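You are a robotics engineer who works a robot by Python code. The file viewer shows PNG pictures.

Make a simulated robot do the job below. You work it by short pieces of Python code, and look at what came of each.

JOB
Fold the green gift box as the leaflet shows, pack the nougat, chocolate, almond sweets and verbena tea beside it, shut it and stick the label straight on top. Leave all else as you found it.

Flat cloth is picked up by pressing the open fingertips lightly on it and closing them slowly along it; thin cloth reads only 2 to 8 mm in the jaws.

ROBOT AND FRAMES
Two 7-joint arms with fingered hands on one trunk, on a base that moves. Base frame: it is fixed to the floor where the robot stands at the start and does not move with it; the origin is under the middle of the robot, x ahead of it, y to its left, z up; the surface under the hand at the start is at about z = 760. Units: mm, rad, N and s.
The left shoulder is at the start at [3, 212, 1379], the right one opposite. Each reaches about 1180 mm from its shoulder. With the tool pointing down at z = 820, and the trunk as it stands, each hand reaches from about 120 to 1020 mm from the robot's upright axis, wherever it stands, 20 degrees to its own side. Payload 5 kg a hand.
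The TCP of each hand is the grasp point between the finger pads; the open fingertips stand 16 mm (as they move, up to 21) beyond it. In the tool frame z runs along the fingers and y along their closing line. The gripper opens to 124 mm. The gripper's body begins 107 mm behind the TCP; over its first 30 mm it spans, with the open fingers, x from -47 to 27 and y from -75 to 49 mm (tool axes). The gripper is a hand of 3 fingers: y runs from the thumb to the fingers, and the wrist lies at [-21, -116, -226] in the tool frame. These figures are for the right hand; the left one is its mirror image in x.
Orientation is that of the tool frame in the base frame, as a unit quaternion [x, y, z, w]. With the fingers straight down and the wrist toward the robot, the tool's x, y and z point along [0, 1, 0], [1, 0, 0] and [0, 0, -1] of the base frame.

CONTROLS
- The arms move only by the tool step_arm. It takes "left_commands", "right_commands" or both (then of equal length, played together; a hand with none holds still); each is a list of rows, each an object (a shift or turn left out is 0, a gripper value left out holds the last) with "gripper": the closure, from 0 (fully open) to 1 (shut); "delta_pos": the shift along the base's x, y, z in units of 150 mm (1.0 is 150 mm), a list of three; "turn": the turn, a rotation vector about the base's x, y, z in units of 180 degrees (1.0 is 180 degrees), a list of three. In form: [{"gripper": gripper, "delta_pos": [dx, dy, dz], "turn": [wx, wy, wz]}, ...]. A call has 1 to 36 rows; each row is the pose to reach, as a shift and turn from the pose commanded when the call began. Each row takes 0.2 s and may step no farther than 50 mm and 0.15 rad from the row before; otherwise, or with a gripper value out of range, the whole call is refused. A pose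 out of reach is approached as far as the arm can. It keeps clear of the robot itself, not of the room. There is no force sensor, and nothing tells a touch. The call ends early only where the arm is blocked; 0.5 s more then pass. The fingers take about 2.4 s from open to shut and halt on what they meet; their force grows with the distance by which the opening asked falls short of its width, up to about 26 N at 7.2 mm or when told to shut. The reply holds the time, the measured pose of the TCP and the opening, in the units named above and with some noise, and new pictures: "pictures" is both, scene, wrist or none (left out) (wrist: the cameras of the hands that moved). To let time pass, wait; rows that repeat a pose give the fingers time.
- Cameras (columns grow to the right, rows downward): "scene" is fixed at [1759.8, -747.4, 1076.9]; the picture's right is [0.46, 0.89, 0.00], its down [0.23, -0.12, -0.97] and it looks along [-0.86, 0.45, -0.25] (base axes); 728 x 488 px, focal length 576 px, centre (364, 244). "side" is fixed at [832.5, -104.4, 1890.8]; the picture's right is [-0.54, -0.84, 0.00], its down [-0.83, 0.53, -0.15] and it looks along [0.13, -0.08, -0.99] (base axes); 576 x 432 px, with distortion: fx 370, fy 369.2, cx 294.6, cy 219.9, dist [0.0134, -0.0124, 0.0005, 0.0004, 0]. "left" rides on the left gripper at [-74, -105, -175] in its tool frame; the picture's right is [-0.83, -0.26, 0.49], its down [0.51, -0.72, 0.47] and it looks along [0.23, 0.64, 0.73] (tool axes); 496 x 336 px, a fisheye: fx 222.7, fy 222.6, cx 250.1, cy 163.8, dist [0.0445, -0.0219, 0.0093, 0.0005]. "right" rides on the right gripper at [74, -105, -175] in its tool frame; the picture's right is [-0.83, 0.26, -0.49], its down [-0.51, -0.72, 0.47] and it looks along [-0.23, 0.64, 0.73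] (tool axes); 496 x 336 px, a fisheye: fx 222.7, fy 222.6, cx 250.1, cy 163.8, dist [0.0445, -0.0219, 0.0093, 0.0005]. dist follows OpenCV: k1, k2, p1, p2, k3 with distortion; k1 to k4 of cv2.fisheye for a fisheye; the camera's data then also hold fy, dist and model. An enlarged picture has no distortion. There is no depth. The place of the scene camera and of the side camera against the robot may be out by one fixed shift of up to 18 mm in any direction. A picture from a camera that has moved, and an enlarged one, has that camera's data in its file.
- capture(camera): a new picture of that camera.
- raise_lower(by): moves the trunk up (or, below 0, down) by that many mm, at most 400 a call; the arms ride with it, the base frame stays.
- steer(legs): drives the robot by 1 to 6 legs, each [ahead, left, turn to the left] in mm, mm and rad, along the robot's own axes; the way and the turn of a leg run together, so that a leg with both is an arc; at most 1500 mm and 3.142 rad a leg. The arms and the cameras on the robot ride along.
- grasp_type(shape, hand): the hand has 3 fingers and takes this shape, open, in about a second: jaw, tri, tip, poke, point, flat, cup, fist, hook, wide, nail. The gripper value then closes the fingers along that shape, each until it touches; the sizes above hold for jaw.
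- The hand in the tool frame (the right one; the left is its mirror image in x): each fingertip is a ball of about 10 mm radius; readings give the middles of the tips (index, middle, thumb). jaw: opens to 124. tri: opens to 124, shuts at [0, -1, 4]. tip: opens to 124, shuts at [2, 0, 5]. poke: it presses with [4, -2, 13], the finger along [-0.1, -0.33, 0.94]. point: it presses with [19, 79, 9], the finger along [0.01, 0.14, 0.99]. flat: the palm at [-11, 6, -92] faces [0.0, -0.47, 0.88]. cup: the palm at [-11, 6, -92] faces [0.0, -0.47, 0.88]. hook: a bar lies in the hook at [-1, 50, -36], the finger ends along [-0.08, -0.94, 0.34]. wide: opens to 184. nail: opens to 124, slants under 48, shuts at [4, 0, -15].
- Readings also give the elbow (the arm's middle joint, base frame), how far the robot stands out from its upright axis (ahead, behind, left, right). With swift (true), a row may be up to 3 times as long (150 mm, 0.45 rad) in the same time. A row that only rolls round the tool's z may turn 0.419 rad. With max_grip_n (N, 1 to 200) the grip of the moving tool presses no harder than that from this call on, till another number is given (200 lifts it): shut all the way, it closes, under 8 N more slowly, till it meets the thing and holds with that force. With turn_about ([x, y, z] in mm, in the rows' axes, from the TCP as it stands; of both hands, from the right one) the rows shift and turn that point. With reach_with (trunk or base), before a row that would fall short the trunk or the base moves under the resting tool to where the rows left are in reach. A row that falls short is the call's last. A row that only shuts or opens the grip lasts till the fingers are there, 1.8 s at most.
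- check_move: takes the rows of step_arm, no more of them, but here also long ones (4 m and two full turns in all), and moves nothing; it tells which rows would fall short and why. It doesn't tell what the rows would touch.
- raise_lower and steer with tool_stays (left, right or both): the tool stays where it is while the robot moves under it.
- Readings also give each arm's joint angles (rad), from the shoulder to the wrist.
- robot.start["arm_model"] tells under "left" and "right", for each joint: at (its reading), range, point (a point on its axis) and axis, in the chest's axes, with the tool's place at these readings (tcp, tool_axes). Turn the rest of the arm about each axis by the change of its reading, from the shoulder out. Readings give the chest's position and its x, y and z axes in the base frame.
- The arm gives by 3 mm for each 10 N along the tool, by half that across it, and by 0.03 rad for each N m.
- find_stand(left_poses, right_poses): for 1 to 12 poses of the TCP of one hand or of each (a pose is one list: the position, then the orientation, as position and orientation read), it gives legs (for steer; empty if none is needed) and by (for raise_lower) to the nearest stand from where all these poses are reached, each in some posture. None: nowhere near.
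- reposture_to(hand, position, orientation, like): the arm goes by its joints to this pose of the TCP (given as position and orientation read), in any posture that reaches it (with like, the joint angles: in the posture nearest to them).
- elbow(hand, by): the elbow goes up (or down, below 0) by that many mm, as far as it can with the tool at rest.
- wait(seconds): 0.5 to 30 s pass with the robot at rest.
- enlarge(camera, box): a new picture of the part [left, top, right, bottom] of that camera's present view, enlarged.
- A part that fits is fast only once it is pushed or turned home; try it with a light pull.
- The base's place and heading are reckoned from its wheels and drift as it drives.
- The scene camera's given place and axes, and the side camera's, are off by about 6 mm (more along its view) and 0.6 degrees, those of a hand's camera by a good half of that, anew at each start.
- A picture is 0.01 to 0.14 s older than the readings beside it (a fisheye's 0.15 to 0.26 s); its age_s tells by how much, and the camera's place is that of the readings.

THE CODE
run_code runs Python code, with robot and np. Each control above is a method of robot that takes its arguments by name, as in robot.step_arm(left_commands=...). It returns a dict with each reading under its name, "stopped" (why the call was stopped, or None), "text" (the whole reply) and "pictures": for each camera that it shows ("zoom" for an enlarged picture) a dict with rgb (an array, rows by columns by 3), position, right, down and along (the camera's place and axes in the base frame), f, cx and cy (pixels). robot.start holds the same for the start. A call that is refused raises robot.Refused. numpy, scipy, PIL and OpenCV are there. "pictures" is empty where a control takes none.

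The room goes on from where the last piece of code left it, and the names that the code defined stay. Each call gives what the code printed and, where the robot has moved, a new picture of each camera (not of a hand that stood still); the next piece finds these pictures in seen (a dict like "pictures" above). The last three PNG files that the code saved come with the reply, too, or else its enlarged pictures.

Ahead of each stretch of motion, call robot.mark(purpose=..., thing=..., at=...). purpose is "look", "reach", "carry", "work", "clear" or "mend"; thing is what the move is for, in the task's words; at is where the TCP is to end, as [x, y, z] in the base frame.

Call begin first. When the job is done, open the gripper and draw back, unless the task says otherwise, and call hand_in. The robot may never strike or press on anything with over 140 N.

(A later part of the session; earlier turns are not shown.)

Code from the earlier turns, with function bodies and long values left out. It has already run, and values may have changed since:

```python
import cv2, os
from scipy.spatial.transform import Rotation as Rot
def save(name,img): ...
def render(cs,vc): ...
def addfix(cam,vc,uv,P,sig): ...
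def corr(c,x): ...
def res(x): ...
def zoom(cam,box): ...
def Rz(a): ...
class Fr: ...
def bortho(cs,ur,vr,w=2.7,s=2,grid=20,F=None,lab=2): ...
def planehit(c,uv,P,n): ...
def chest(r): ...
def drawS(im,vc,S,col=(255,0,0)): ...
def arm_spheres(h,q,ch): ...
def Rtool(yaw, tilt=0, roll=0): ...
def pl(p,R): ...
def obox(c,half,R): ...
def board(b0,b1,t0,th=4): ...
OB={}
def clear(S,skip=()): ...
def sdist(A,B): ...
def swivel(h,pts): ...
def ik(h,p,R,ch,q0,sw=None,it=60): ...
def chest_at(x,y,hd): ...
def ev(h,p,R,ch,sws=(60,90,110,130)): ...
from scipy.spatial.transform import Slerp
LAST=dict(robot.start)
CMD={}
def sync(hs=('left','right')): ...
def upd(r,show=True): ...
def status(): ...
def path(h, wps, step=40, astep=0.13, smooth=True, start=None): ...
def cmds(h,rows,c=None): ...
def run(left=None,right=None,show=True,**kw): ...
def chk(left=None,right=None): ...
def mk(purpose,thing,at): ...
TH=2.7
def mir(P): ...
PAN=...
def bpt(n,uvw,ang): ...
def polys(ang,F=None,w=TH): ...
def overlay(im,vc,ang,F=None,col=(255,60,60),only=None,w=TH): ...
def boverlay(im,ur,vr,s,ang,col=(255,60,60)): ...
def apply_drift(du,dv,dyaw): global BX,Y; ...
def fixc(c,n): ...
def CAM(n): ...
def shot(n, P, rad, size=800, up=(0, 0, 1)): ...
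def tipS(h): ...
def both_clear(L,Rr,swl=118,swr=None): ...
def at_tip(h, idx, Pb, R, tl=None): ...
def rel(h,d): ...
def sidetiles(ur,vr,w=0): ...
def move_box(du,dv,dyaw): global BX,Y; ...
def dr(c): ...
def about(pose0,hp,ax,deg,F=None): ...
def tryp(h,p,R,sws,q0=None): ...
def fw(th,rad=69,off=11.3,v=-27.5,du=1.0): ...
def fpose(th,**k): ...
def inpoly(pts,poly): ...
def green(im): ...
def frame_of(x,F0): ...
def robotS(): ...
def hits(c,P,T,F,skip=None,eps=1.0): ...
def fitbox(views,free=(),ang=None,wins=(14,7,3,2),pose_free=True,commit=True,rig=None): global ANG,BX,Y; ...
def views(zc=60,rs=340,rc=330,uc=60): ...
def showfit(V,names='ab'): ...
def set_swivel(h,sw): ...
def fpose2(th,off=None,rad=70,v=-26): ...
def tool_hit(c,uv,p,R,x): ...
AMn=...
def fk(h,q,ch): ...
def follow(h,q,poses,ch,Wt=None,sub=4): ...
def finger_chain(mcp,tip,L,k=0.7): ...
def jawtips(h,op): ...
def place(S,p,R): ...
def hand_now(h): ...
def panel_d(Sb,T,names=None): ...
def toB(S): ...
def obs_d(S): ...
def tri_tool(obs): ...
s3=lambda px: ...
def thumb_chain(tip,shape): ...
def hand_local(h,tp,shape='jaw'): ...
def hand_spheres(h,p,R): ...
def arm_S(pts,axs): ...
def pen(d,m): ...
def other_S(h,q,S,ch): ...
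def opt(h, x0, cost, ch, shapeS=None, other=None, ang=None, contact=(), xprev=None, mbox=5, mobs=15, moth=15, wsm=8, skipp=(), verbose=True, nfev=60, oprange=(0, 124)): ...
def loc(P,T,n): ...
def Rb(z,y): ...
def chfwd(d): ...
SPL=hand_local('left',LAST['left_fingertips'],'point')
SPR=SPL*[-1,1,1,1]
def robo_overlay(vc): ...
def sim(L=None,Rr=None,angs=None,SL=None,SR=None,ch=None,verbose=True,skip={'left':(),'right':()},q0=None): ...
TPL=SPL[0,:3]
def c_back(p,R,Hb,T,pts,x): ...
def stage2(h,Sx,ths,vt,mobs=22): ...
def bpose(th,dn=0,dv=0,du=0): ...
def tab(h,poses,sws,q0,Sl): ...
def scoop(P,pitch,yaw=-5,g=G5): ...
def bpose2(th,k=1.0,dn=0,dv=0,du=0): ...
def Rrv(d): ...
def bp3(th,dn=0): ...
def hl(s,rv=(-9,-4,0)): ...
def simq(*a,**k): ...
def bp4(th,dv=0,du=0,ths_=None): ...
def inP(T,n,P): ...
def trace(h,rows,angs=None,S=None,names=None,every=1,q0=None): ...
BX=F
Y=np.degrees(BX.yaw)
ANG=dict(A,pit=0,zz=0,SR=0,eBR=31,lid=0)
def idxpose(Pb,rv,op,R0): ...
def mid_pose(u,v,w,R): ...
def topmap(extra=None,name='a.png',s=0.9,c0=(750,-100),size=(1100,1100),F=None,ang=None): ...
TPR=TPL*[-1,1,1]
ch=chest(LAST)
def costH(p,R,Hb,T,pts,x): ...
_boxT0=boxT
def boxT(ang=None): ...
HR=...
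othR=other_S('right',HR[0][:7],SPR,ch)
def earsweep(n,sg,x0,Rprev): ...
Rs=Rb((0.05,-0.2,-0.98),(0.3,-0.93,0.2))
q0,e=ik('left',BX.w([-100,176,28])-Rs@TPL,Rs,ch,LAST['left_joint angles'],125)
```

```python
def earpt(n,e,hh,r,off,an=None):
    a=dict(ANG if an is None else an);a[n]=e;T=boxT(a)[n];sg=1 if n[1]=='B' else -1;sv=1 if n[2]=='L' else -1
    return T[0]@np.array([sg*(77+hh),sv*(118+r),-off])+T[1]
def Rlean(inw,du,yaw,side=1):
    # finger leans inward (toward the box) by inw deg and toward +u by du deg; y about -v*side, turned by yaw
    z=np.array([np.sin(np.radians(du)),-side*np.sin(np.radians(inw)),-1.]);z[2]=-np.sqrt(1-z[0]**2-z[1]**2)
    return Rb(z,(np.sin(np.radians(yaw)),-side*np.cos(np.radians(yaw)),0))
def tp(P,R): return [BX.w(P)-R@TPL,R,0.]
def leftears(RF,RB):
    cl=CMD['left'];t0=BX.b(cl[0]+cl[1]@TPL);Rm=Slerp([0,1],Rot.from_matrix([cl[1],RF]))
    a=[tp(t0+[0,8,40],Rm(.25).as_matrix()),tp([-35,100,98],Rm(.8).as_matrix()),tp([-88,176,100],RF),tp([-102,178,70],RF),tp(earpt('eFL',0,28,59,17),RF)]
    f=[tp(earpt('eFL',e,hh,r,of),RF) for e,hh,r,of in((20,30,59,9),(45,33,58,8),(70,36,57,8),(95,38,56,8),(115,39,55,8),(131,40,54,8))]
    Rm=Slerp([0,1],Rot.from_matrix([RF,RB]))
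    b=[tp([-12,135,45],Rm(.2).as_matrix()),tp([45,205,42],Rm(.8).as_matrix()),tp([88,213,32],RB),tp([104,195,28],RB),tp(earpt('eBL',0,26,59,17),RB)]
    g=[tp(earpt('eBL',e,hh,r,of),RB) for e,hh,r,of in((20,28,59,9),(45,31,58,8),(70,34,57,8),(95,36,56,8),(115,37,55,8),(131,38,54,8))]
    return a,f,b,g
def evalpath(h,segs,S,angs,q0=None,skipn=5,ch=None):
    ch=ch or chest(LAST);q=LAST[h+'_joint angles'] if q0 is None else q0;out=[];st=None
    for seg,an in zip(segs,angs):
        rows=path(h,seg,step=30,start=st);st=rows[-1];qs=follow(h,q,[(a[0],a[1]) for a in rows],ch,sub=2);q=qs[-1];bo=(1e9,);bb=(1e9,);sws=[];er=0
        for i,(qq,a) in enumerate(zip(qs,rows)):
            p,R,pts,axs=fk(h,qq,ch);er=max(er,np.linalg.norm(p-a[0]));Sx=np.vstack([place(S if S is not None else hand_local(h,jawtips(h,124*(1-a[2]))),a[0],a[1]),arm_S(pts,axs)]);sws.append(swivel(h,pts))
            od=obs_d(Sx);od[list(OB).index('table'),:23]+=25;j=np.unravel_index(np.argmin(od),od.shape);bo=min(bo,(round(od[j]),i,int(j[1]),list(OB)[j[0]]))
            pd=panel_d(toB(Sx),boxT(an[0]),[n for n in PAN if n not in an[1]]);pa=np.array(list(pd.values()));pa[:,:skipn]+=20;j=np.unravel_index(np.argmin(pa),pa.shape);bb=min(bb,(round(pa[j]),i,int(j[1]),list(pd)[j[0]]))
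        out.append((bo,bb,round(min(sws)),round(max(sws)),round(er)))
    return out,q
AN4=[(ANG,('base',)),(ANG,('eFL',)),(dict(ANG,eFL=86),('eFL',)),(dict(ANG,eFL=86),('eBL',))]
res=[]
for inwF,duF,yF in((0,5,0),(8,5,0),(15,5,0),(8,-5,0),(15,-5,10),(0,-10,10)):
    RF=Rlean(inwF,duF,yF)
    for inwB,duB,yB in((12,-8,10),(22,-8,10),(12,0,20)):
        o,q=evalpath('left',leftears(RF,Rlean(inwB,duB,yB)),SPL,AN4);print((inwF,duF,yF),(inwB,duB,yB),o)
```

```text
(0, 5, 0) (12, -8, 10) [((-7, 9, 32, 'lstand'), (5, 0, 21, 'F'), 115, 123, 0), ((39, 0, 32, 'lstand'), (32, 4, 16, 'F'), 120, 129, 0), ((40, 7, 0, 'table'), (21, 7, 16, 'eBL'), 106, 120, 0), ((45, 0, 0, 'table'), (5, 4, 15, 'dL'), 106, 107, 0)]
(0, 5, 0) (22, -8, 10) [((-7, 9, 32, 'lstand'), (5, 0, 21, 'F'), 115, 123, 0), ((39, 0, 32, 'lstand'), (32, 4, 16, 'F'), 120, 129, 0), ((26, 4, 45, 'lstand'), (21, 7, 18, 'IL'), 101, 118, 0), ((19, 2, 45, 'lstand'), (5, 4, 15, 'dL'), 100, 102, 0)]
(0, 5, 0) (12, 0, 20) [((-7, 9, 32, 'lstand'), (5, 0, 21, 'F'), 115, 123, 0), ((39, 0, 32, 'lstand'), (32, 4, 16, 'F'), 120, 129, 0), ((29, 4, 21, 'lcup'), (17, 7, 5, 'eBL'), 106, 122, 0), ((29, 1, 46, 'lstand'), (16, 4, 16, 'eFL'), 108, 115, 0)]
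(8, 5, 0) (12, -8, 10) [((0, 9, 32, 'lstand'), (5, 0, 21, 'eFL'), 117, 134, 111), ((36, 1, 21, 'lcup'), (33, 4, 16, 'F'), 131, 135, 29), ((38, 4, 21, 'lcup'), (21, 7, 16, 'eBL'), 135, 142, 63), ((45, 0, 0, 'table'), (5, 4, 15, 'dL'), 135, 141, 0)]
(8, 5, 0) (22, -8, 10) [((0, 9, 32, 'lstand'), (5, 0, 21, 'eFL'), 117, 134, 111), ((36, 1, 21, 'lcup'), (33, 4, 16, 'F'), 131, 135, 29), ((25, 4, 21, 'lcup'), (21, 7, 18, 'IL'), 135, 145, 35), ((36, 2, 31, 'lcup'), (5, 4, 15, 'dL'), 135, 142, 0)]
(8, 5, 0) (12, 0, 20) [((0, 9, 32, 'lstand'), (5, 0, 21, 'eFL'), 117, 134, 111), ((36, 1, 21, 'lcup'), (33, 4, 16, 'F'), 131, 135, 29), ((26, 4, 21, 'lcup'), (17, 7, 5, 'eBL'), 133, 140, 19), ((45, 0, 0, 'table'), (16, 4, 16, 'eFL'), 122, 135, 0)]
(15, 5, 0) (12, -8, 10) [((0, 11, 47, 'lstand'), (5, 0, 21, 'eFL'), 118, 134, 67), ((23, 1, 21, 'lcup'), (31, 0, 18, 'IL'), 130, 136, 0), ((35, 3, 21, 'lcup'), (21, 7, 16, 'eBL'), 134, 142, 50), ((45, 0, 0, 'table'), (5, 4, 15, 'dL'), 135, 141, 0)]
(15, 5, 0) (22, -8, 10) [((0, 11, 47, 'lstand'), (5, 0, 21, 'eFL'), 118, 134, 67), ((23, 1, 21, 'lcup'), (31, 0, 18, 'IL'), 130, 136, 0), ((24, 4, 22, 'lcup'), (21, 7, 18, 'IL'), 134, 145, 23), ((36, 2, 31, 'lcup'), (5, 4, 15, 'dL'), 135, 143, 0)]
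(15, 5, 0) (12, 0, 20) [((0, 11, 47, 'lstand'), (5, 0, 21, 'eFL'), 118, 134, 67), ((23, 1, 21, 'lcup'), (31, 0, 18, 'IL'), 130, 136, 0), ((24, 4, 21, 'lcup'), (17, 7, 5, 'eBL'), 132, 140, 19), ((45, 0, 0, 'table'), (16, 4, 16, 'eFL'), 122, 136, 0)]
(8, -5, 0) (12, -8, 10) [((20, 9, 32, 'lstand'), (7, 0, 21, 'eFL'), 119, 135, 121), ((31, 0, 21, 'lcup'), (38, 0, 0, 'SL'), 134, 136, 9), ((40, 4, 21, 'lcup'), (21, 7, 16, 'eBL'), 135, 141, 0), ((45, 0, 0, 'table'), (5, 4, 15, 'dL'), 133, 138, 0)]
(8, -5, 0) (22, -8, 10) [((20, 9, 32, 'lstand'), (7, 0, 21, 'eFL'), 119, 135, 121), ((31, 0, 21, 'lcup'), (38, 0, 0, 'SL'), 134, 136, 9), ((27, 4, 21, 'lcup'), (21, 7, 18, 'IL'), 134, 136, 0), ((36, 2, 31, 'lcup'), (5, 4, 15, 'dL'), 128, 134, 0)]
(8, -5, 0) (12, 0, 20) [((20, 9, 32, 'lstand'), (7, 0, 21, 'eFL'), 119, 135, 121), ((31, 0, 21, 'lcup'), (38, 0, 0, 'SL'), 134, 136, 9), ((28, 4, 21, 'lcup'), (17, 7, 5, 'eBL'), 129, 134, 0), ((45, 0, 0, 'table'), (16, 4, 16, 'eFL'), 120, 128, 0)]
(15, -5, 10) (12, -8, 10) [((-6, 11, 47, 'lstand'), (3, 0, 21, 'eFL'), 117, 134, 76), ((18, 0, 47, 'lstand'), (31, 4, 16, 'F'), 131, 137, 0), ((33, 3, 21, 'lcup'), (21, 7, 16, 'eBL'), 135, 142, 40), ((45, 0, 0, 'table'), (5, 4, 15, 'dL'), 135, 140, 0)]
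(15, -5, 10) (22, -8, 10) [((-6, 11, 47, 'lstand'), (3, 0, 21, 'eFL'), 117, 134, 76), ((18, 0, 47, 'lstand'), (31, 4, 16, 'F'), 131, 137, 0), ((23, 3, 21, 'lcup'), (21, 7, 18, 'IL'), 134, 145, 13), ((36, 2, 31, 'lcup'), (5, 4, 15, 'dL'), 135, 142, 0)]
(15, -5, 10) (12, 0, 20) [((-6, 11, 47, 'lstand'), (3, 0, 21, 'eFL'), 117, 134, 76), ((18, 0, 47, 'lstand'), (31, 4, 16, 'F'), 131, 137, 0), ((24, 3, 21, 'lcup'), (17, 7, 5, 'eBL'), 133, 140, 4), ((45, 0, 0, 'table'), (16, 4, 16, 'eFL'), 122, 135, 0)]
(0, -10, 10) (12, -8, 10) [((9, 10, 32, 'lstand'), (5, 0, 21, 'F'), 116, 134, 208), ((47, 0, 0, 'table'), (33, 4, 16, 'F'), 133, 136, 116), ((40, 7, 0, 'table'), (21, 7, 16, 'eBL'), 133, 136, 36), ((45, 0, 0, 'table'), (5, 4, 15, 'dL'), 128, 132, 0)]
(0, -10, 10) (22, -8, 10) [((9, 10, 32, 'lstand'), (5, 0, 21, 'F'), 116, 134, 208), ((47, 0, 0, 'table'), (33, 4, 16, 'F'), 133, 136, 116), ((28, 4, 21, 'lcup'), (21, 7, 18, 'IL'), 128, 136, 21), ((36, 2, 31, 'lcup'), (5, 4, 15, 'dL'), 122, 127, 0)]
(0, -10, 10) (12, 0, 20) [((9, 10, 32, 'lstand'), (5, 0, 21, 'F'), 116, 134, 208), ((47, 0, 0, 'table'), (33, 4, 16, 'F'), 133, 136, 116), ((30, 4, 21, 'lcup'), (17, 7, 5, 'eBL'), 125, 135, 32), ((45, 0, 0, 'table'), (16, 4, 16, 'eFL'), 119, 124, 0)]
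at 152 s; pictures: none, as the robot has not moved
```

```python
def follow(h,q,poses,ch,Wt=None,sub=4):
    q=np.array(q,float);out=[];W0=np.ones(7) if Wt is None else np.array(Wt,float);rg=AMn[h]['rg']
    for p,R in poses:
        p0,R0,_,_=fk(h,q,ch);rv=Rot.from_matrix(R@R0.T).as_rotvec()
        for k in list(range(1,sub+1))+[sub]*2:
            pt=p0+(p-p0)*k/sub;Rt=Rot.from_rotvec(rv*k/sub).as_matrix()@R0
            pp,RR,pts,axs=fk(h,q,ch);e=np.r_[(pt-pp)/300,Rot.from_matrix(Rt@RR.T).as_rotvec()]
            J=np.vstack([np.cross(axs,pp-pts).T/300,axs.T]);W=W0.copy()
            for _ in range(2):
                dq=W*(J.T@np.linalg.solve((J*W)@J.T+1e-4*np.eye(6),e));bad=((q+dq<rg[:,0]+.02)&(dq<0))|((q+dq>rg[:,1]-.02)&(dq>0))
                if not bad.any(): break
                W[bad]=0
            q=np.clip(q+dq,rg[:,0],rg[:,1])
        out.append(q.copy())
    return out
def leftears(RF,RB):
    cl=CMD['left'];t0=BX.b(cl[0]+cl[1]@TPL);Rm=Slerp([0,1],Rot.from_matrix([cl[1],RB]))
    a=[tp(t0+[4,8,32],Rm(.2).as_matrix()),tp([15,120,50],Rm(.8).as_matrix()),tp([55,205,40],RB),tp([88,213,32],RB),tp([104,195,28],RB),tp(earpt('eBL',0,26,59,17),RB)]
    g=[tp(earpt('eBL',e,hh,r,of),RB) for e,hh,r,of in((20,28,59,9),(45,31,58,8),(70,34,57,8),(95,36,56,8),(115,37,55,8),(131,38,54,8))]
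    Rm=Slerp([0,1],Rot.from_matrix([RB,RF]))
    b=[tp([15,140,45],Rm(.2).as_matrix()),tp([-45,203,38],Rm(.8).as_matrix()),tp([-82,211,32],RF),tp([-100,195,28],RF),tp(earpt('eFL',0,28,59,17),RF)]
    f=[tp(earpt('eFL',e,hh,r,of),RF) for e,hh,r,of in((20,30,59,9),(45,33,58,8),(70,36,57,8),(95,38,56,8),(115,39,55,8),(131,40,54,8))]
    return a,g,b,f
AN4=[(ANG,('base',)),(ANG,('eBL',)),(dict(ANG,eBL=86),('eBL',)),(dict(ANG,eBL=86),('eFL',))]
for pB in((12,-5,10),(16,-5,5),(8,-5,15)):
  for pF in((0,5,0),(0,0,-10),(-5,3,-5),(4,0,-15)):
    o,q=evalpath('left',leftears(Rlean(*pF),Rlean(*pB)),SPL,AN4);print(pB,pF,o,q)
```

```text
(12, -5, 10) (0, 5, 0) [((36, 0, 46, 'lstand'), (7, 0, 21, 'eFL'), 117, 140, 0), ((45, 0, 0, 'table'), (10, 4, 15, 'dL'), 132, 138, 0), ((13, 6, 32, 'lstand'), (19, 0, 15, 'dL'), 130, 135, 0), ((39, 0, 32, 'lstand'), (12, 4, 12, 'eBL'), 122, 132, 0)] [ 1.76  0.65 -2.53  1.84 -1.35  0.03  2.52]
(12, -5, 10) (0, 0, -10) [((36, 0, 46, 'lstand'), (7, 0, 21, 'eFL'), 117, 140, 0), ((45, 0, 0, 'table'), (10, 4, 15, 'dL'), 132, 138, 0), ((18, 3, 20, 'lcup'), (18, 6, 5, 'eFL'), 132, 135, 0), ((43, 0, 21, 'lcup'), (0, 4, 12, 'eBL'), 130, 131, 0)] [ 1.72  0.63 -2.46  1.7  -0.5   0.31  1.59]
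(12, -5, 10) (-5, 3, -5) [((36, 0, 46, 'lstand'), (7, 0, 21, 'eFL'), 117, 140, 0), ((45, 0, 0, 'table'), (10, 4, 15, 'dL'), 132, 138, 0), ((24, 3, 20, 'lcup'), (19, 6, 16, 'eFL'), 131, 135, 0), ((47, 0, 0, 'table'), (7, 4, 12, 'eBL'), 123, 126, 0)] [ 1.72  0.66 -2.41  1.8  -1.29  0.26  2.41]
(12, -5, 10) (4, 0, -15) [((36, 0, 46, 'lstand'), (7, 0, 21, 'eFL'), 117, 140, 0), ((45, 0, 0, 'table'), (10, 4, 15, 'dL'), 132, 138, 0), ((9, 4, 20, 'lcup'), (18, 6, 5, 'eFL'), 133, 136, 0), ((34, 0, 21, 'lcup'), (-4, 4, 12, 'eBL'), 132, 133, 0)] [ 1.7   0.61 -2.47  1.64 -0.23  0.39  1.24]
(16, -5, 5) (0, 5, 0) [((39, 0, 46, 'lstand'), (8, 0, 21, 'eFL'), 119, 142, 0), ((45, 0, 0, 'table'), (6, 4, 15, 'dL'), 134, 140, 0), ((13, 6, 32, 'lstand'), (17, 0, 15, 'dL'), 130, 136, 0), ((39, 0, 32, 'lstand'), (12, 4, 12, 'eBL'), 122, 132, 0)] [ 1.76  0.65 -2.53  1.84 -1.35  0.03  2.52]
(16, -5, 5) (0, 0, -10) [((39, 0, 46, 'lstand'), (8, 0, 21, 'eFL'), 119, 142, 0), ((45, 0, 0, 'table'), (6, 4, 15, 'dL'), 134, 140, 0), ((16, 4, 20, 'lcup'), (17, 0, 15, 'dL'), 132, 137, 0), ((43, 0, 21, 'lcup'), (0, 4, 12, 'eBL'), 130, 132, 0)] [ 1.73  0.62 -2.47  1.7  -0.48  0.3   1.57]
(16, -5, 5) (-5, 3, -5) [((39, 0, 46, 'lstand'), (8, 0, 21, 'eFL'), 119, 142, 0), ((45, 0, 0, 'table'), (6, 4, 15, 'dL'), 134, 140, 0), ((21, 4, 20, 'lcup'), (16, 0, 15, 'dL'), 130, 136, 0), ((47, 0, 0, 'table'), (7, 4, 12, 'eBL'), 123, 126, 0)] [ 1.72  0.66 -2.41  1.8  -1.29  0.26  2.41]
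(16, -5, 5) (4, 0, -15) [((39, 0, 46, 'lstand'), (8, 0, 21, 'eFL'), 119, 142, 0), ((45, 0, 0, 'table'), (6, 4, 15, 'dL'), 134, 140, 0), ((8, 4, 20, 'lcup'), (17, 0, 15, 'dL'), 133, 137, 0), ((34, 0, 21, 'lcup'), (-4, 4, 12, 'eBL'), 131, 132, 0)] [ 1.7   0.62 -2.46  1.64 -0.25  0.39  1.26]
(8, -5, 15) (0, 5, 0) [((32, 0, 46, 'lstand'), (5, 0, 21, 'eFL'), 116, 138, 0), ((45, 0, 0, 'table'), (14, 4, 15, 'dL'), 131, 136, 0), ((14, 5, 32, 'lstand'), (22, 6, 5, 'eFL'), 129, 134, 0), ((39, 0, 32, 'lstand'), (12, 4, 12, 'eBL'), 122, 132, 0)] [ 1.76  0.65 -2.53  1.84 -1.35  0.03  2.52]
(8, -5, 15) (0, 0, -10) [((32, 0, 46, 'lstand'), (5, 0, 21, 'eFL'), 116, 138, 0), ((45, 0, 0, 'table'), (14, 4, 15, 'dL'), 131, 136, 0), ((19, 4, 20, 'lcup'), (18, 6, 5, 'eFL'), 132, 134, 0), ((43, 0, 21, 'lcup'), (0, 4, 12, 'eBL'), 130, 132, 0)] [ 1.73  0.62 -2.47  1.7  -0.48  0.3   1.57]
(8, -5, 15) (-5, 3, -5) [((32, 0, 46, 'lstand'), (5, 0, 21, 'eFL'), 116, 138, 0), ((45, 0, 0, 'table'), (14, 4, 15, 'dL'), 131, 136, 0), ((27, 3, 20, 'lcup'), (19, 6, 16, 'eFL'), 130, 134, 0), ((47, 0, 0, 'table'), (7, 4, 12, 'eBL'), 123, 126, 0)] [ 1.72  0.66 -2.41  1.8  -1.29  0.26  2.41]
(8, -5, 15) (4, 0, -15) [((32, 0, 46, 'lstand'), (5, 0, 21, 'eFL'), 116, 138, 0), ((45, 0, 0, 'table'), (14, 4, 15, 'dL'), 131, 136, 0), ((9, 4, 20, 'lcup'), (18, 6, 5, 'eFL'), 133, 135, 0), ((34, 0, 21, 'lcup'), (-4, 4, 12, 'eBL'), 131, 133, 0)] [ 1.7   0.61 -2.46  1.64 -0.24  0.39  1.25]
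at 152 s; pictures: none, as the robot has not moved
```

```python
RH=Rb((0.05,0.25,-0.97),(-0.03,0.97,0.25));cr=CMD['right']
Rm=Slerp([0,1],Rot.from_matrix([cr[1],RH]))
pre=BX.w([-8,-35,135])-RH@TPR
print(BX.b(pre))
seg=[[rel('right',[0,-28,2]),cr[1],cr[2]],[rel('right',[-2,-48,40]),Rm(.12).as_matrix(),cr[2]],[rel('right',[-6,-35,75]),Rm(.55).as_matrix(),cr[2]],[pre,RH,cr[2]]]
rows=path('right',seg,step=25)
qs=trace('right',rows,angs=dict(ANG))
oL=other_S('left',LAST['left_joint angles'],SPL,ch)
print([round(sdist(other_S('right',q,hand_local('right',jawtips('right',58)),ch),oL)) for q in qs])
print('point at pre',sdist(other_S('right',qs[-1],SPR,ch),oL),{k:round(v.min()) for k,v in panel_d(toB(place(SPR,pre,RH)),boxT(ANG),['eBR','eFR','F','dR']).items()})
```

```text
[  13.18 -109.39  116.71]
0 g0.53 sw99 q6 -0.09 e0 table 22 s8 i [  40. -117.   49.] t [ -37. -124.   40.] [('eFR', -9, 16), ('eBR', -8, 1), ('SR', 19, 8)]
1 g0.53 sw96 q6 -0.19 e0 leaflet 38 s50 i [  38. -130.   65.] t [ -38. -142.   53.] [('eBR', -2, 0), ('eFR', 9, 16), ('dR', 27, 12)]
2 g0.53 sw94 q6 -0.28 e0 leaflet 34 s50 i [  35. -134.   90.] t [ -39. -154.   75.] [('eBR', 5, 0), ('dR', 17, 12), ('eFR', 20, 16)]
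3 g0.53 sw92 q6 -0.36 e0 leaflet 28 s50 i [  32. -130.  101.] t [ -38. -157.   82.] [('eBR', 11, 0), ('dR', 14, 12), ('eFR', 24, 16)]
4 g0.53 sw91 q6 -0.44 e0 leaflet 24 s50 i [  29. -125.  111.] t [ -37. -160.   89.] [('eBR', 14, 8), ('dR', 17, 12), ('eFR', 27, 16)]
5 g0.53 sw89 q6 -0.52 e0 leaflet 20 s50 i [  24. -119.  119.] t [ -37. -161.   95.] [('eBR', 17, 8), ('dR', 22, 12), ('eFR', 31, 16)]
6 g0.53 sw88 q6 -0.59 e0 leaflet 17 s50 i [  20. -113.  125.] t [ -35. -162.   99.] [('eBR', 22, 8), ('dR', 27, 12), ('eFR', 33, 16)]
7 g0.53 sw87 q6 -0.65 e0 leaflet 14 s50 i [  16. -107.  128.] t [ -33. -162.  102.] [('eBR', 26, 8), ('dR', 32, 12), ('eFR', 35, 16)]
8 g0.53 sw85 q6 -0.72 e0 leaflet 12 s50 i [  12. -102.  129.] t [ -29. -163.  102.] [('eBR', 29, 8), ('eFR', 36, 16), ('dR', 37, 12)]
9 g0.53 sw84 q6 -0.79 e0 leaflet 12 s50 i [  9. -97. 129.] t [ -23. -163.  102.] [('eBR', 32, 8), ('eFR', 36, 16), ('lid', 42, 12)]
10 g0.53 sw83 q6 -0.84 e0 leaflet 16 s50 i [  7. -92. 128.] t [ -17. -161.  102.] [('eBR', 36, 8), ('eFR', 36, 16), ('lid', 46, 12)]
11 g0.53 sw82 q6 -0.90 e0 leaflet 24 s50 i [  6. -87. 127.] t [ -10. -159.  102.] [('eFR', 36, 16), ('eBR', 40, 8), ('lid', 51, 12)]
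12 g0.53 sw81 q6 -0.95 e0 leaflet 35 s50 i [  4. -81. 126.] t [  -3. -156.  103.] [('eFR', 35, 16), ('eBR', 36, 16), ('lid', 53, 10)]
13 g0.53 sw81 q6 -1.00 e0 leaflet 41 s48 i [  4. -76. 124.] t [   6. -151.  103.] [('eBR', 32, 16), ('eFR', 36, 16), ('lid', 55, 8)]
14 g0.53 sw80 q6 -1.05 e0 leaflet 43 s48 i [  4. -71. 121.] t [  14. -146.  104.] [('eBR', 27, 16), ('eFR', 37, 16), ('lid', 54, 8)]
[99, 120, 136, 136, 135, 134, 132, 129, 125, 121, 116, 111, 106, 100, 95]
point at pre 77.70604112296407 {'eBR': 70, 'eFR': 65, 'F': 79, 'dR': 62}
at 152 s; pictures: none, as the robot has not moved
```

```python
pre=BX.w([-8,-20,135])-RH@TPR
seg=[[rel('right',[0,-28,2]),cr[1],cr[2]],[rel('right',[-3,-42,42]),Rm(.08).as_matrix(),cr[2]],[rel('right',[-14,-8,78]),Rm(.5).as_matrix(),cr[2]],[pre,RH,cr[2]]]
rows=path('right',seg,step=25)
qs=trace('right',rows,angs=dict(ANG))
print([round(sdist(other_S('right',q,hand_local('right',jawtips('right',58)),ch),oL)) for q in qs])
```

```text
0 g0.53 sw99 q6 -0.09 e0 table 22 s8 i [  40. -118.   49.] t [ -37. -125.   40.] [('eBR', -9, 0), ('eFR', -8, 16), ('SR', 19, 8)]
1 g0.53 sw97 q6 -0.16 e0 leaflet 43 s50 i [  37. -128.   67.] t [ -39. -139.   56.] [('eBR', -4, 0), ('eFR', 5, 16), ('dR', 26, 12)]
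2 g0.53 sw96 q6 -0.22 e0 leaflet 43 s50 i [  35. -130.   92.] t [ -40. -146.   79.] [('eBR', 4, 0), ('eFR', 13, 16), ('dR', 17, 12)]
3 g0.53 sw94 q6 -0.31 e0 leaflet 39 s50 i [  31. -123.  105.] t [ -41. -148.   87.] [('eBR', 10, 8), ('eFR', 16, 16), ('dR', 16, 12)]
4 g0.53 sw92 q6 -0.38 e0 leaflet 38 s50 i [  26. -113.  115.] t [ -42. -146.   94.] [('eBR', 10, 8), ('eFR', 17, 16), ('dR', 21, 12)]
5 g0.53 sw90 q6 -0.44 e0 leaflet 39 s50 i [  19. -102.  123.] t [ -43. -142.  100.] [('eFR', 18, 16), ('eBR', 18, 8), ('dR', 28, 12)]
6 g0.53 sw89 q6 -0.51 e0 leaflet 40 s50 i [ 13. -90. 129.] t [ -43. -137.  104.] [('eFR', 18, 16), ('eBR', 29, 8), ('dR', 34, 12)]
7 g0.53 sw88 q6 -0.57 e0 leaflet 41 s50 i [  9. -80. 132.] t [ -41. -134.  106.] [('eFR', 18, 16), ('F', 38, 16), ('eBR', 39, 8)]
8 g0.53 sw86 q6 -0.64 e0 leaflet 40 s50 i [  6. -74. 132.] t [ -36. -133.  105.] [('eFR', 17, 16), ('F', 41, 16), ('lid', 44, 12)]
9 g0.53 sw85 q6 -0.71 e0 leaflet 41 s50 i [  4. -68. 132.] t [ -30. -133.  105.] [('eFR', 17, 16), ('eBR', 45, 16), ('F', 46, 16)]
10 g0.53 sw84 q6 -0.78 e0 leaflet 45 s50 i [  2. -64. 131.] t [ -24. -132.  105.] [('eFR', 18, 16), ('eBR', 39, 16), ('lid', 51, 12)]
11 g0.53 sw83 q6 -0.84 e0 leaflet 50 s50 i [  1. -60. 130.] t [ -16. -132.  105.] [('eFR', 21, 16), ('eBR', 33, 16), ('lid', 55, 12)]
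12 g0.53 sw82 q6 -0.90 e0 leaflet 53 s48 i [  1. -58. 128.] t [  -7. -132.  105.] [('eFR', 24, 16), ('eBR', 28, 16), ('lid', 56, 10)]
13 g0.53 sw81 q6 -0.96 e0 leaflet 50 s48 i [  2. -56. 125.] t [   3. -131.  104.] [('eBR', 23, 16), ('eFR', 28, 16), ('lid', 57, 8)]
14 g0.53 sw81 q6 -1.02 e0 leaflet 50 s48 i [  4. -56. 121.] t [  14. -131.  104.] [('eBR', 19, 16), ('eFR', 32, 16), ('lid', 54, 8)]
[100, 118, 133, 132, 128, 122, 117, 110, 104, 99, 95, 91, 88, 86, 84]
at 152 s; pictures: none, as the robot has not moved
```

```python
seg=[[rel('right',[0,-36,1]),cr[1],cr[2]],[rel('right',[-3,-47,42]),Rm(.08).as_matrix(),cr[2]],[rel('right',[-14,-10,80]),Rm(.5).as_matrix(),cr[2]],[pre,RH,cr[2]]]
rows=path('right',seg,step=25)
mk('clear','right ears of the gift box',pre)
run(None,rows,show=False)
r=robot.grasp_type(shape='point',hand='right');CMD['right'][2]=0.;upd(r)
V=views(zc=80,uc=0,rs=300,rc=300)
F,A=fitbox(V,['B','F','lid'],ang=dict(ANG),commit=True)
save('a.png',overlay(V[0]['rgb'],V[0],A,F));save('b.png',overlay(V[1]['rgb'],V[1],A,F))
```

```text
left point tcp(box) [-29.63  61.89 -22.8 ] err [ 2.56 -0.11  8.59] [-0.26  0.09  0.16] open 119.0 sw 117 (19, 'lcup')
    tips(tool) [[-19.3, 77.3, 0.0], [13.9, -8.7, -68.8], [-23.2, 38.2, -34.3]] box [[-19.9, -8.9, 12.5], [-22.1, 104.2, 33.4], [-38.7, 37.5, 27.2]] q [1.293, 0.681, -2.194, 1.653, 1.492, 0.333, -0.204]
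right point tcp(box) [ 10.23 -93.53 115.4 ] err [-2.95  0.86 -1.31] [-0.23  0.1  -0.18] open 0.0 sw 81 (50, 'leaflet')
    tips(tool) [[19.4, 80.6, -1.1], [-13.5, -9.2, -62.4], [25.2, 39.2, -32.5]] box [[-11.3, -15.9, 135.1], [20.9, -117.6, 174.3], [-17.6, -63.8, 155.1]] q [0.998, 0.833, -1.239, 1.548, 2.023, -1.012, -1.443]
fit [0.04 0.01 0.02] {'B': 78.2, 'F': 83.8, 'lid': -0.7} med res 0.35 {'F': 53, 'lid': 5, 'tuck': 45, 'eBL': 14, 'eFL': 2, 'dL': 28, 'SL': 4, 'IL': 32, 'dR': 35, 'SR': 45, 'IR': 41, 'base': 1, 'eFR': 6, 'spR': 1}
at 157 s; pictures: scene, right, side, a.png, b.png
```

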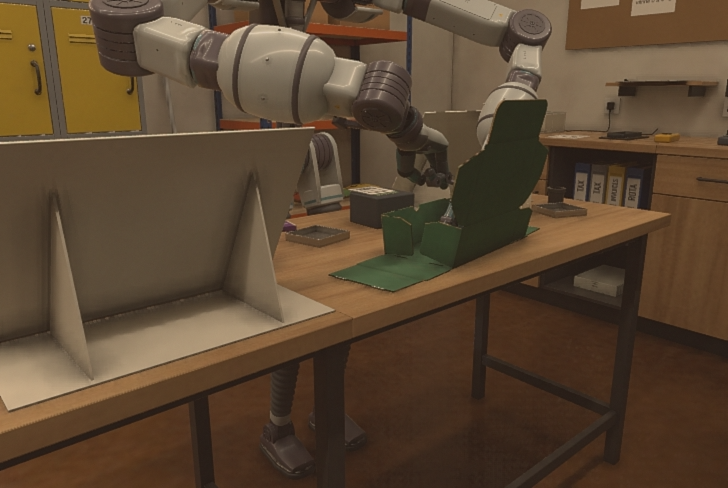

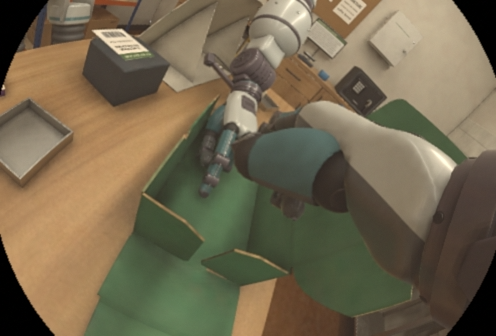

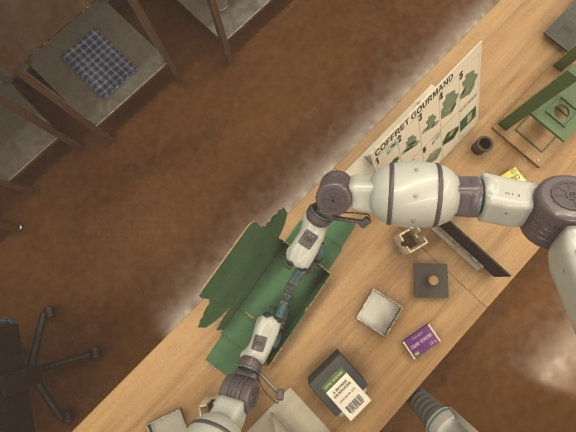

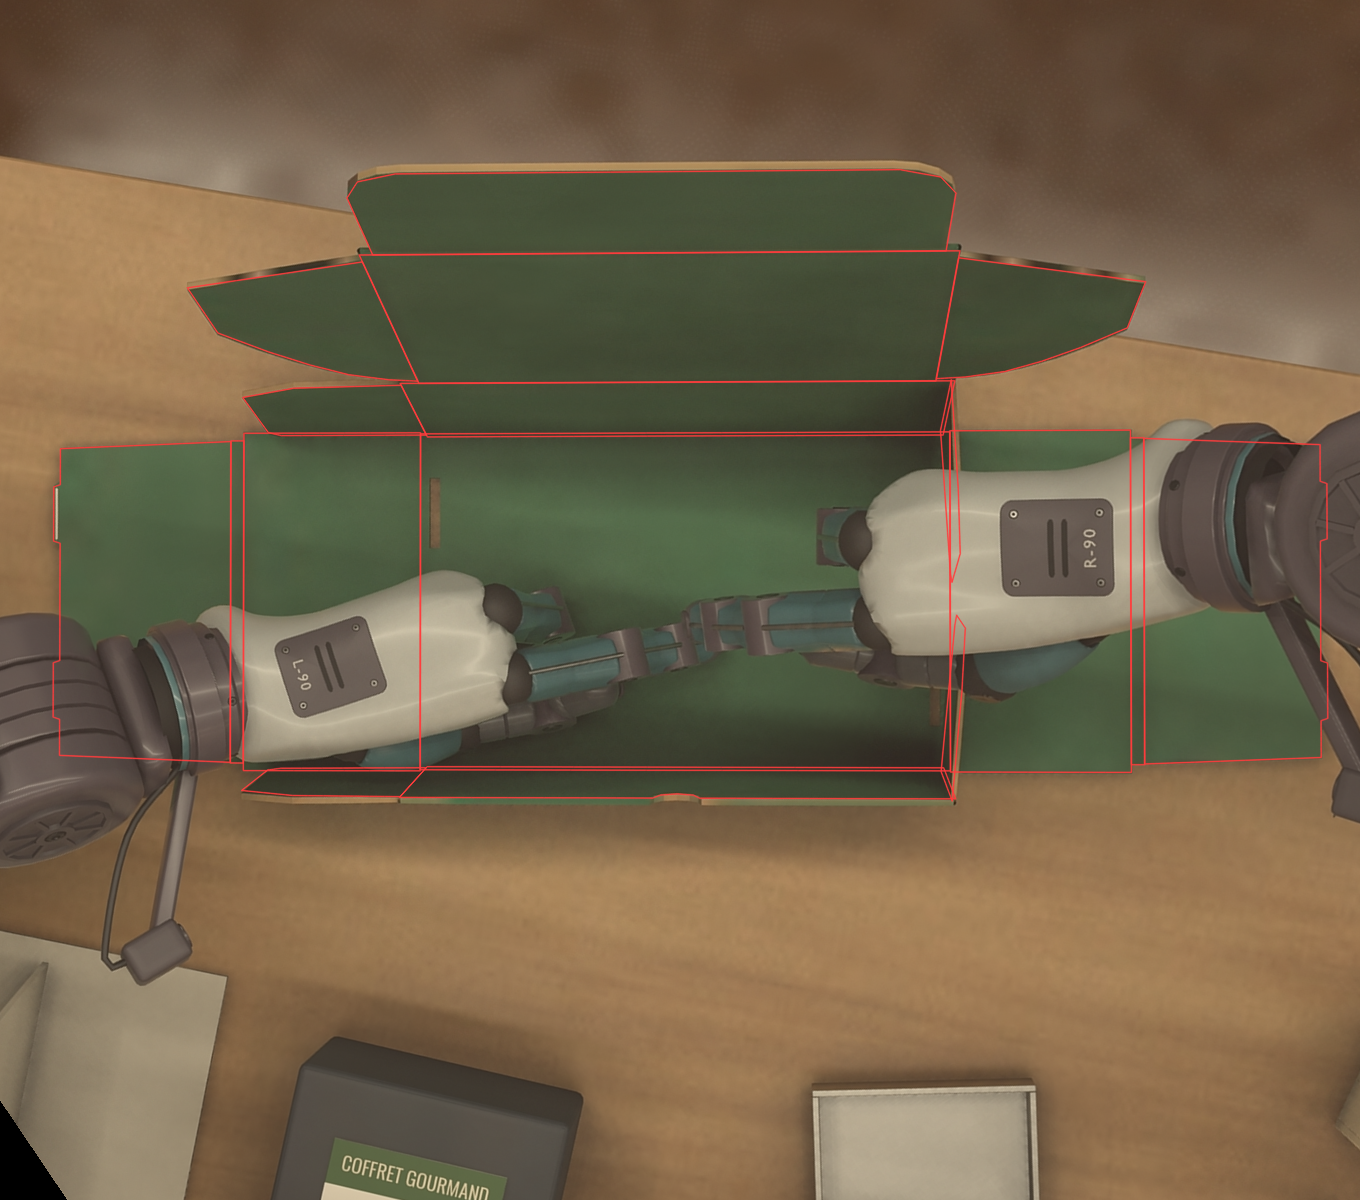

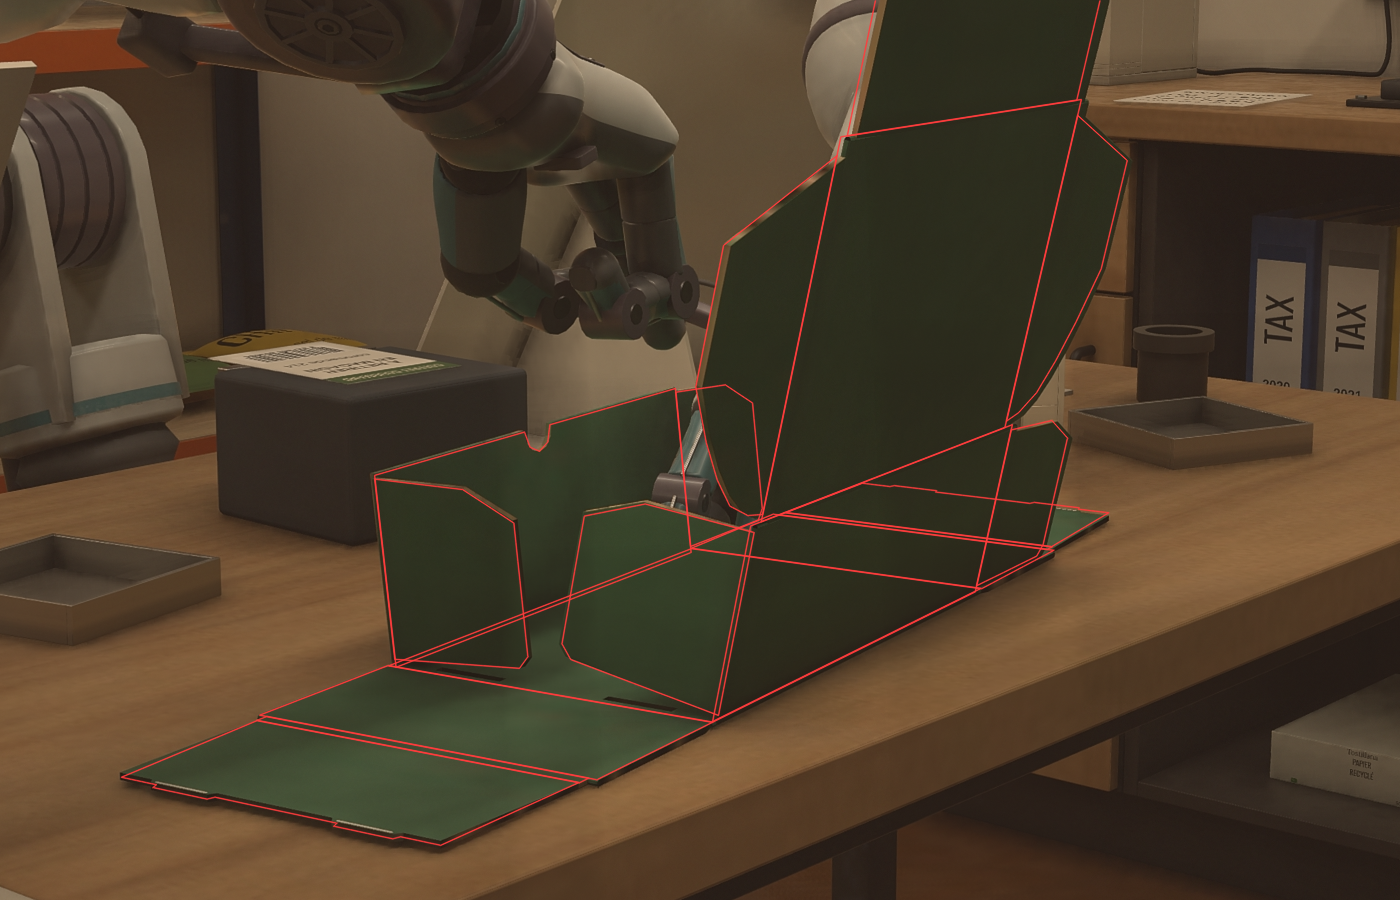

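```python
RB=Rlean(8,-3,15);RF=Rlean(-5,1,-3)
cl=CMD['left'];t0=BX.b(cl[0]+cl[1]@TPL);Rm=Slerp([0,1],Rot.from_matrix([cl[1],RB]))
a=[tp(t0+[2,3,18],Rm(.05).as_matrix()),tp(t0+[10,25,42],Rm(.3).as_matrix()),tp([18,120,52],Rm(.8).as_matrix()),tp([55,205,40],RB),tp([90,214,32],RB),tp([108,195,28],RB),tp(earpt('eBL',0,26,59,17),RB)]
Lr=path('left',a,step=28)
def tpr(P,R): return [BX.w(P)-R@TPR,R,0.]
Rr_=[CMD['right']]*3+path('right',[tpr([-5,18,70],RH),tpr([-5,25,22],RH)],step=28)+[tpr([-5,25,12],RH),tpr([-5,25,4],RH)]
print(len(Lr),len(Rr_))
_=trace('left',Lr,S=SPL,angs=dict(ANG))
sim(Lr,Rr_,SL=SPL,SR=SPR,skip={'left':(0,1,2),'right':(0,1,2)})
chk(Lr,Rr_)
```

```text
13 10
0 g0.00 sw116 q6 0.27 e0 lstand 29 s46 i [-20.  -3.  27.] t [-38.  44.  42.] [('eFL', 7, 21), ('F', 7, 21), ('base', 15, 0)]
1 g0.00 sw117 q6 0.19 e0 lstand 41 s46 i [-14.  13.  44.] t [-31.  59.  62.] [('eFL', 19, 21), ('F', 22, 20), ('base', 32, 0)]
2 g0.00 sw121 q6 0.18 e0 lstand 53 s47 i [-7. 33. 49.] t [-24.  79.  69.] [('eFL', 30, 21), ('F', 36, 20), ('base', 37, 0)]
3 g0.00 sw127 q6 0.21 e0 lfin1 56 s32 i [-1. 57. 53.] t [-17. 103.  73.] [('base', 40, 0), ('eFL', 40, 20), ('F', 47, 18)]
4 g0.00 sw133 q6 0.25 e0 table 44 s0 i [ 6. 84. 54.] t [ -9. 128.  77.] [('base', 41, 0), ('eFL', 51, 20), ('eBL', 53, 12)]
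5 g0.00 sw133 q6 0.22 e0 table 43 s0 i [ 14. 110.  53.] t [ -0. 154.  77.] [('base', 40, 0), ('SL', 42, 0), ('eBL', 44, 12)]
6 g0.00 sw135 q6 0.24 e0 table 41 s0 i [ 24. 135.  51.] t [ 10. 179.  77.] [('eBL', 35, 12), ('SL', 38, 0), ('base', 40, 0)]
7 g0.00 sw135 q6 0.26 e0 lcup 56 s21 i [ 35. 161.  48.] t [ 22. 205.  75.] [('SL', 35, 0), ('eBL', 35, 12), ('dL', 46, 15)]
8 g0.00 sw136 q6 0.30 e0 lcup 47 s21 i [ 46. 187.  44.] t [ 33. 229.  71.] [('eBL', 27, 0), ('SL', 30, 0), ('spL', 33, 0)]
9 g0.00 sw136 q6 0.33 e0 lcup 41 s21 i [ 56. 207.  40.] t [ 43. 249.  68.] [('eBL', 21, 0), ('spL', 26, 0), ('IL', 26, 0)]
10 g0.00 sw138 q6 0.40 e0 table 24 s0 i [ 83. 215.  34.] t [ 70. 258.  62.] [('eBL', 14, 0), ('IL', 21, 0), ('spL', 21, 0)]
11 g0.00 sw138 q6 0.43 e0 table 19 s0 i [107. 200.  29.] t [ 94. 242.  57.] [('eBL', 12, 2), ('SL', 28, 0), ('spL', 31, 0)]
12 g0.00 sw137 q6 0.39 e0 table 13 s0 i [100. 177.  23.] t [ 87. 220.  51.] [('eBL', 1, 4), ('SL', 20, 0), ('spL', 31, 0)]
left obs (29, 0, 46, 'lstand') box (1, 12, 4, 'eBL') ikerr 0.0 lim 0.02 |q6|min 0.18 sw end 137 q [ 1.65  0.71 -2.51  1.45  0.32  0.39  1.07]
right obs (14, 9, 0, 'table') box (0, 9, 22, 'eFR') ikerr 0.0 lim 0.84 |q6|min 0.94 sw end 79 q [ 0.89  0.67 -1.27  1.33  2.   -0.94 -1.6 ]
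between 54 at 1 of 13
check: every row is in reach
left fingertips at the last pose, as now bent (base frame): [[865.0, 154.0, 786.0], [837.0, 252.0, 841.0], [837.0, 188.0, 815.0]]
right fingertips at the last pose, as now bent (base frame): [[823.0, -25.0, 763.0], [893.0, -105.0, 803.0], [836.0, -70.0, 784.0]]
at 157 s; pictures: scene, side
```

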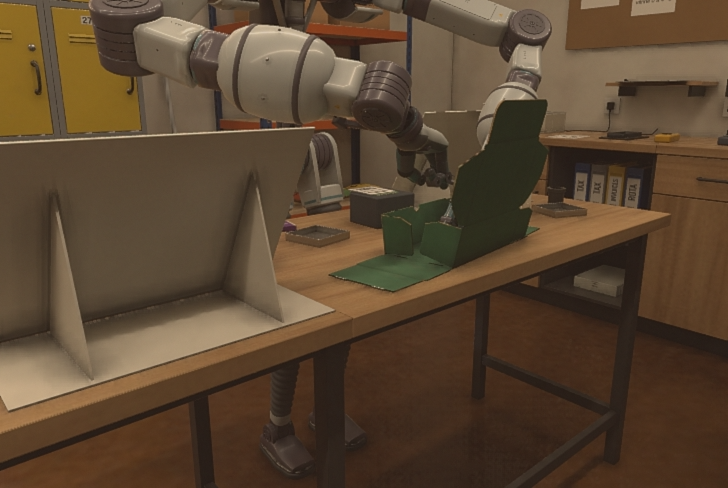

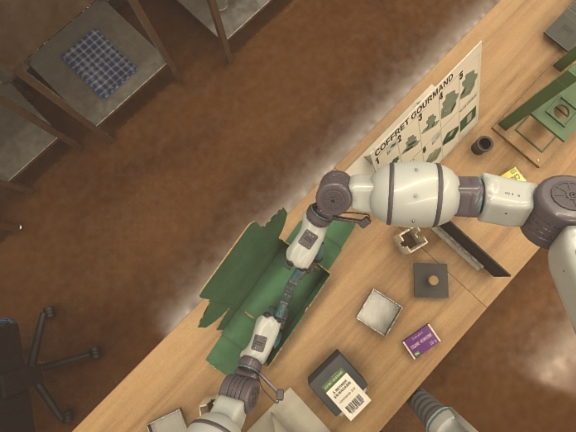

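```python
Rr_=[CMD['right']]*3+path('right',[tpr([-5,25,70],RH),tpr([-5,33,22],RH)],step=28)+[tpr([-5,33,12],RH),tpr([-5,33,4],RH)]
mk('reach','left ears of the gift box',Lr[-1][0])
run(Lr,Rr_)
v=shot('side',BX.w([20,120,50]),170,size=(900,900))
save('a.png',overlay(v['rgb'],v,ANG,only=['eBL','eFL','base','F','B']))
```

```text
left point tcp(box) [ 98.98 255.11  11.7 ] err [ 1.16 -0.55 -0.21] [ 0.02 -0.3   0.07] open 119.0 sw 132 (74, 'lcup')
    tips(tool) [[-19.3, 77.3, 0.0], [13.9, -8.7, -68.8], [-22.8, 36.9, -32.6]] box [[101.1, 176.2, 22.7], [113.3, 276.6, 77.6], [88.5, 218.5, 50.3]] q [1.595, 0.754, -2.4, 1.445, 0.094, 0.367, 1.237]
right point tcp(box) [ 16.47 -43.25 -10.7 ] err [ 0.3  -1.85  3.59] [1.3  0.11 0.25] open 0.0 sw 78 (46, 'leaflet')
    tips(tool) [[19.8, 78.6, -0.8], [-13.9, -9.1, -70.5], [22.5, 37.1, -32.6]] box [[-6.0, 31.8, 10.2], [27.3, -70.9, 55.4], [-8.8, -16.8, 29.4]] q [0.892, 0.661, -1.267, 1.325, 2.025, -0.946, -1.613]
at 160 s; pictures: scene, right, left, side, a.png
```

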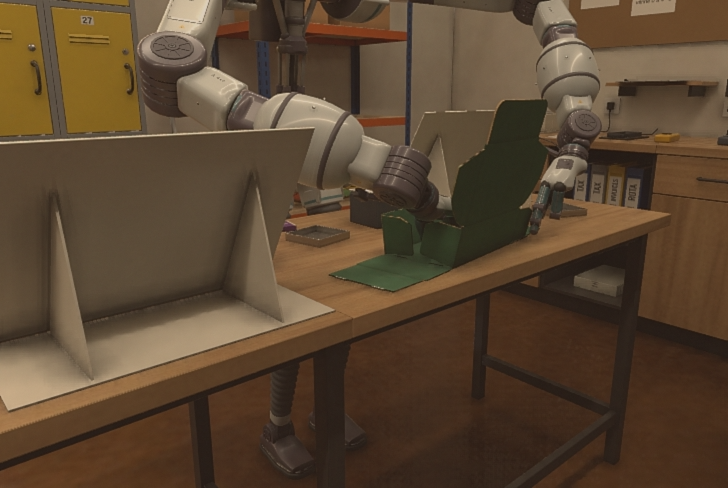

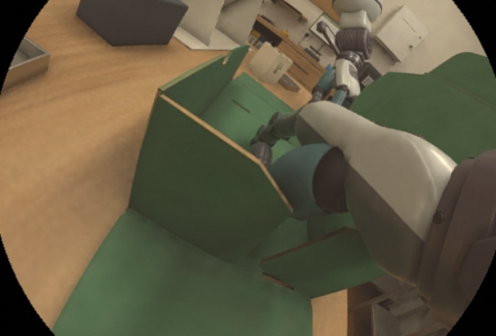

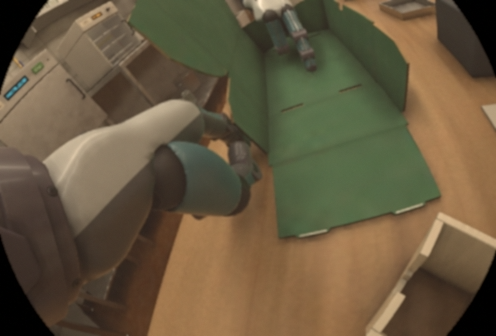

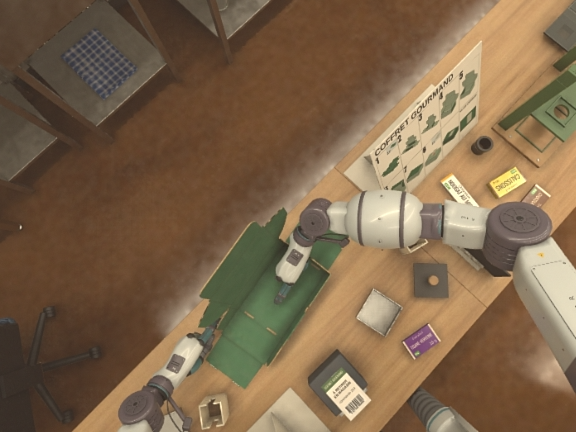

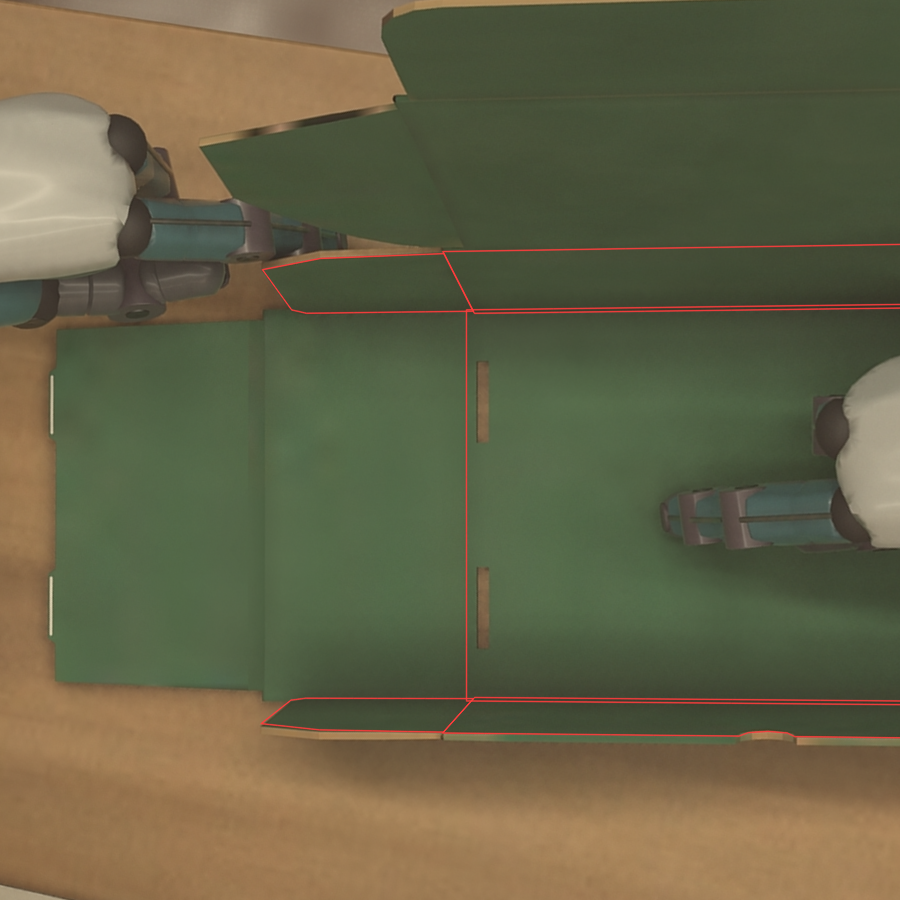

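```python
g=[tp(earpt('eBL',e,hh,r,of,dict(ANG,B=b)),RB) for e,hh,r,of,b in((0,27,59,11,82),(20,28,59,10,86),(45,31,58,10,86),(70,34,57,9,85),(95,36,56,9,83),(115,37,55,9,81),(129,38,54,9,80))]
rows=path('left',g,step=17)
_=trace('left',rows,S=SPL,names=['B','dL','lid','eFL','SL'],every=2)
mk('work','left ears of the gift box',rows[-1][0])
run(rows,None)
v=shot('side',BX.w([20,100,50]),150,size=(900,900))
save('a.png',overlay(v['rgb'],v,dict(ANG,eBL=131),only=['eBL','eFL','base','F','B']))
```

```text
0 g0.00 sw131 q6 0.34 e0 table 18 s0 i [ 85. 177.  28.] t [ 72. 220.  56.] [('SL', 15, 0), ('dL', 38, 4), ('B', 48, 0)]
2 g0.00 sw131 q6 0.28 e0 table 23 s0 i [ 55. 172.  33.] t [ 42. 215.  61.] [('SL', 19, 0), ('dL', 43, 15), ('B', 50, 0)]
4 g0.00 sw129 q6 0.21 e0 table 29 s0 i [ 32. 151.  39.] t [ 19. 194.  67.] [('SL', 26, 0), ('dL', 41, 15), ('B', 50, 0)]
6 g0.00 sw128 q6 0.15 e0 table 34 s0 i [ 25. 121.  44.] t [ 12. 164.  72.] [('SL', 32, 0), ('dL', 36, 15), ('B', 48, 0)]
8 g0.00 sw128 q6 0.14 e0 table 37 s0 i [36. 92. 47.] t [ 23. 135.  75.] [('dL', 25, 14), ('B', 35, 12), ('lid', 41, 15)]
left point tcp(box) [ 33.68 170.08  41.4 ] err [ 0.27 -0.63  5.35] [ 0.13 -0.42  0.03] open 119.0 sw 128 (103, 'lcup')
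    tips(tool) [[-17.9, 77.7, -0.4], [13.9, -8.7, -68.8], [-22.8, 36.9, -32.6]] box [[37.2, 91.2, 52.6], [47.8, 191.4, 107.3], [23.0, 133.4, 79.9]] q [1.656, 0.719, -2.41, 1.686, 0.117, 0.134, 1.269]
right point tcp(box) [ 16.51 -41.85  -9.5 ] err [ 0.35 -0.46  4.79] [1.33 0.25 0.04] open 118.8 sw 78 (46, 'leaflet')
    tips(tool) [[19.2, 78.3, -0.3], [-13.9, -9.1, -70.5], [22.5, 37.1, -32.6]] box [[-5.0, 33.1, 11.0], [27.4, -69.5, 56.5], [-8.5, -15.4, 30.7]] q [0.892, 0.661, -1.267, 1.326, 2.025, -0.946, -1.613]
at 163 s; pictures: scene, right, left, side, a.png
```

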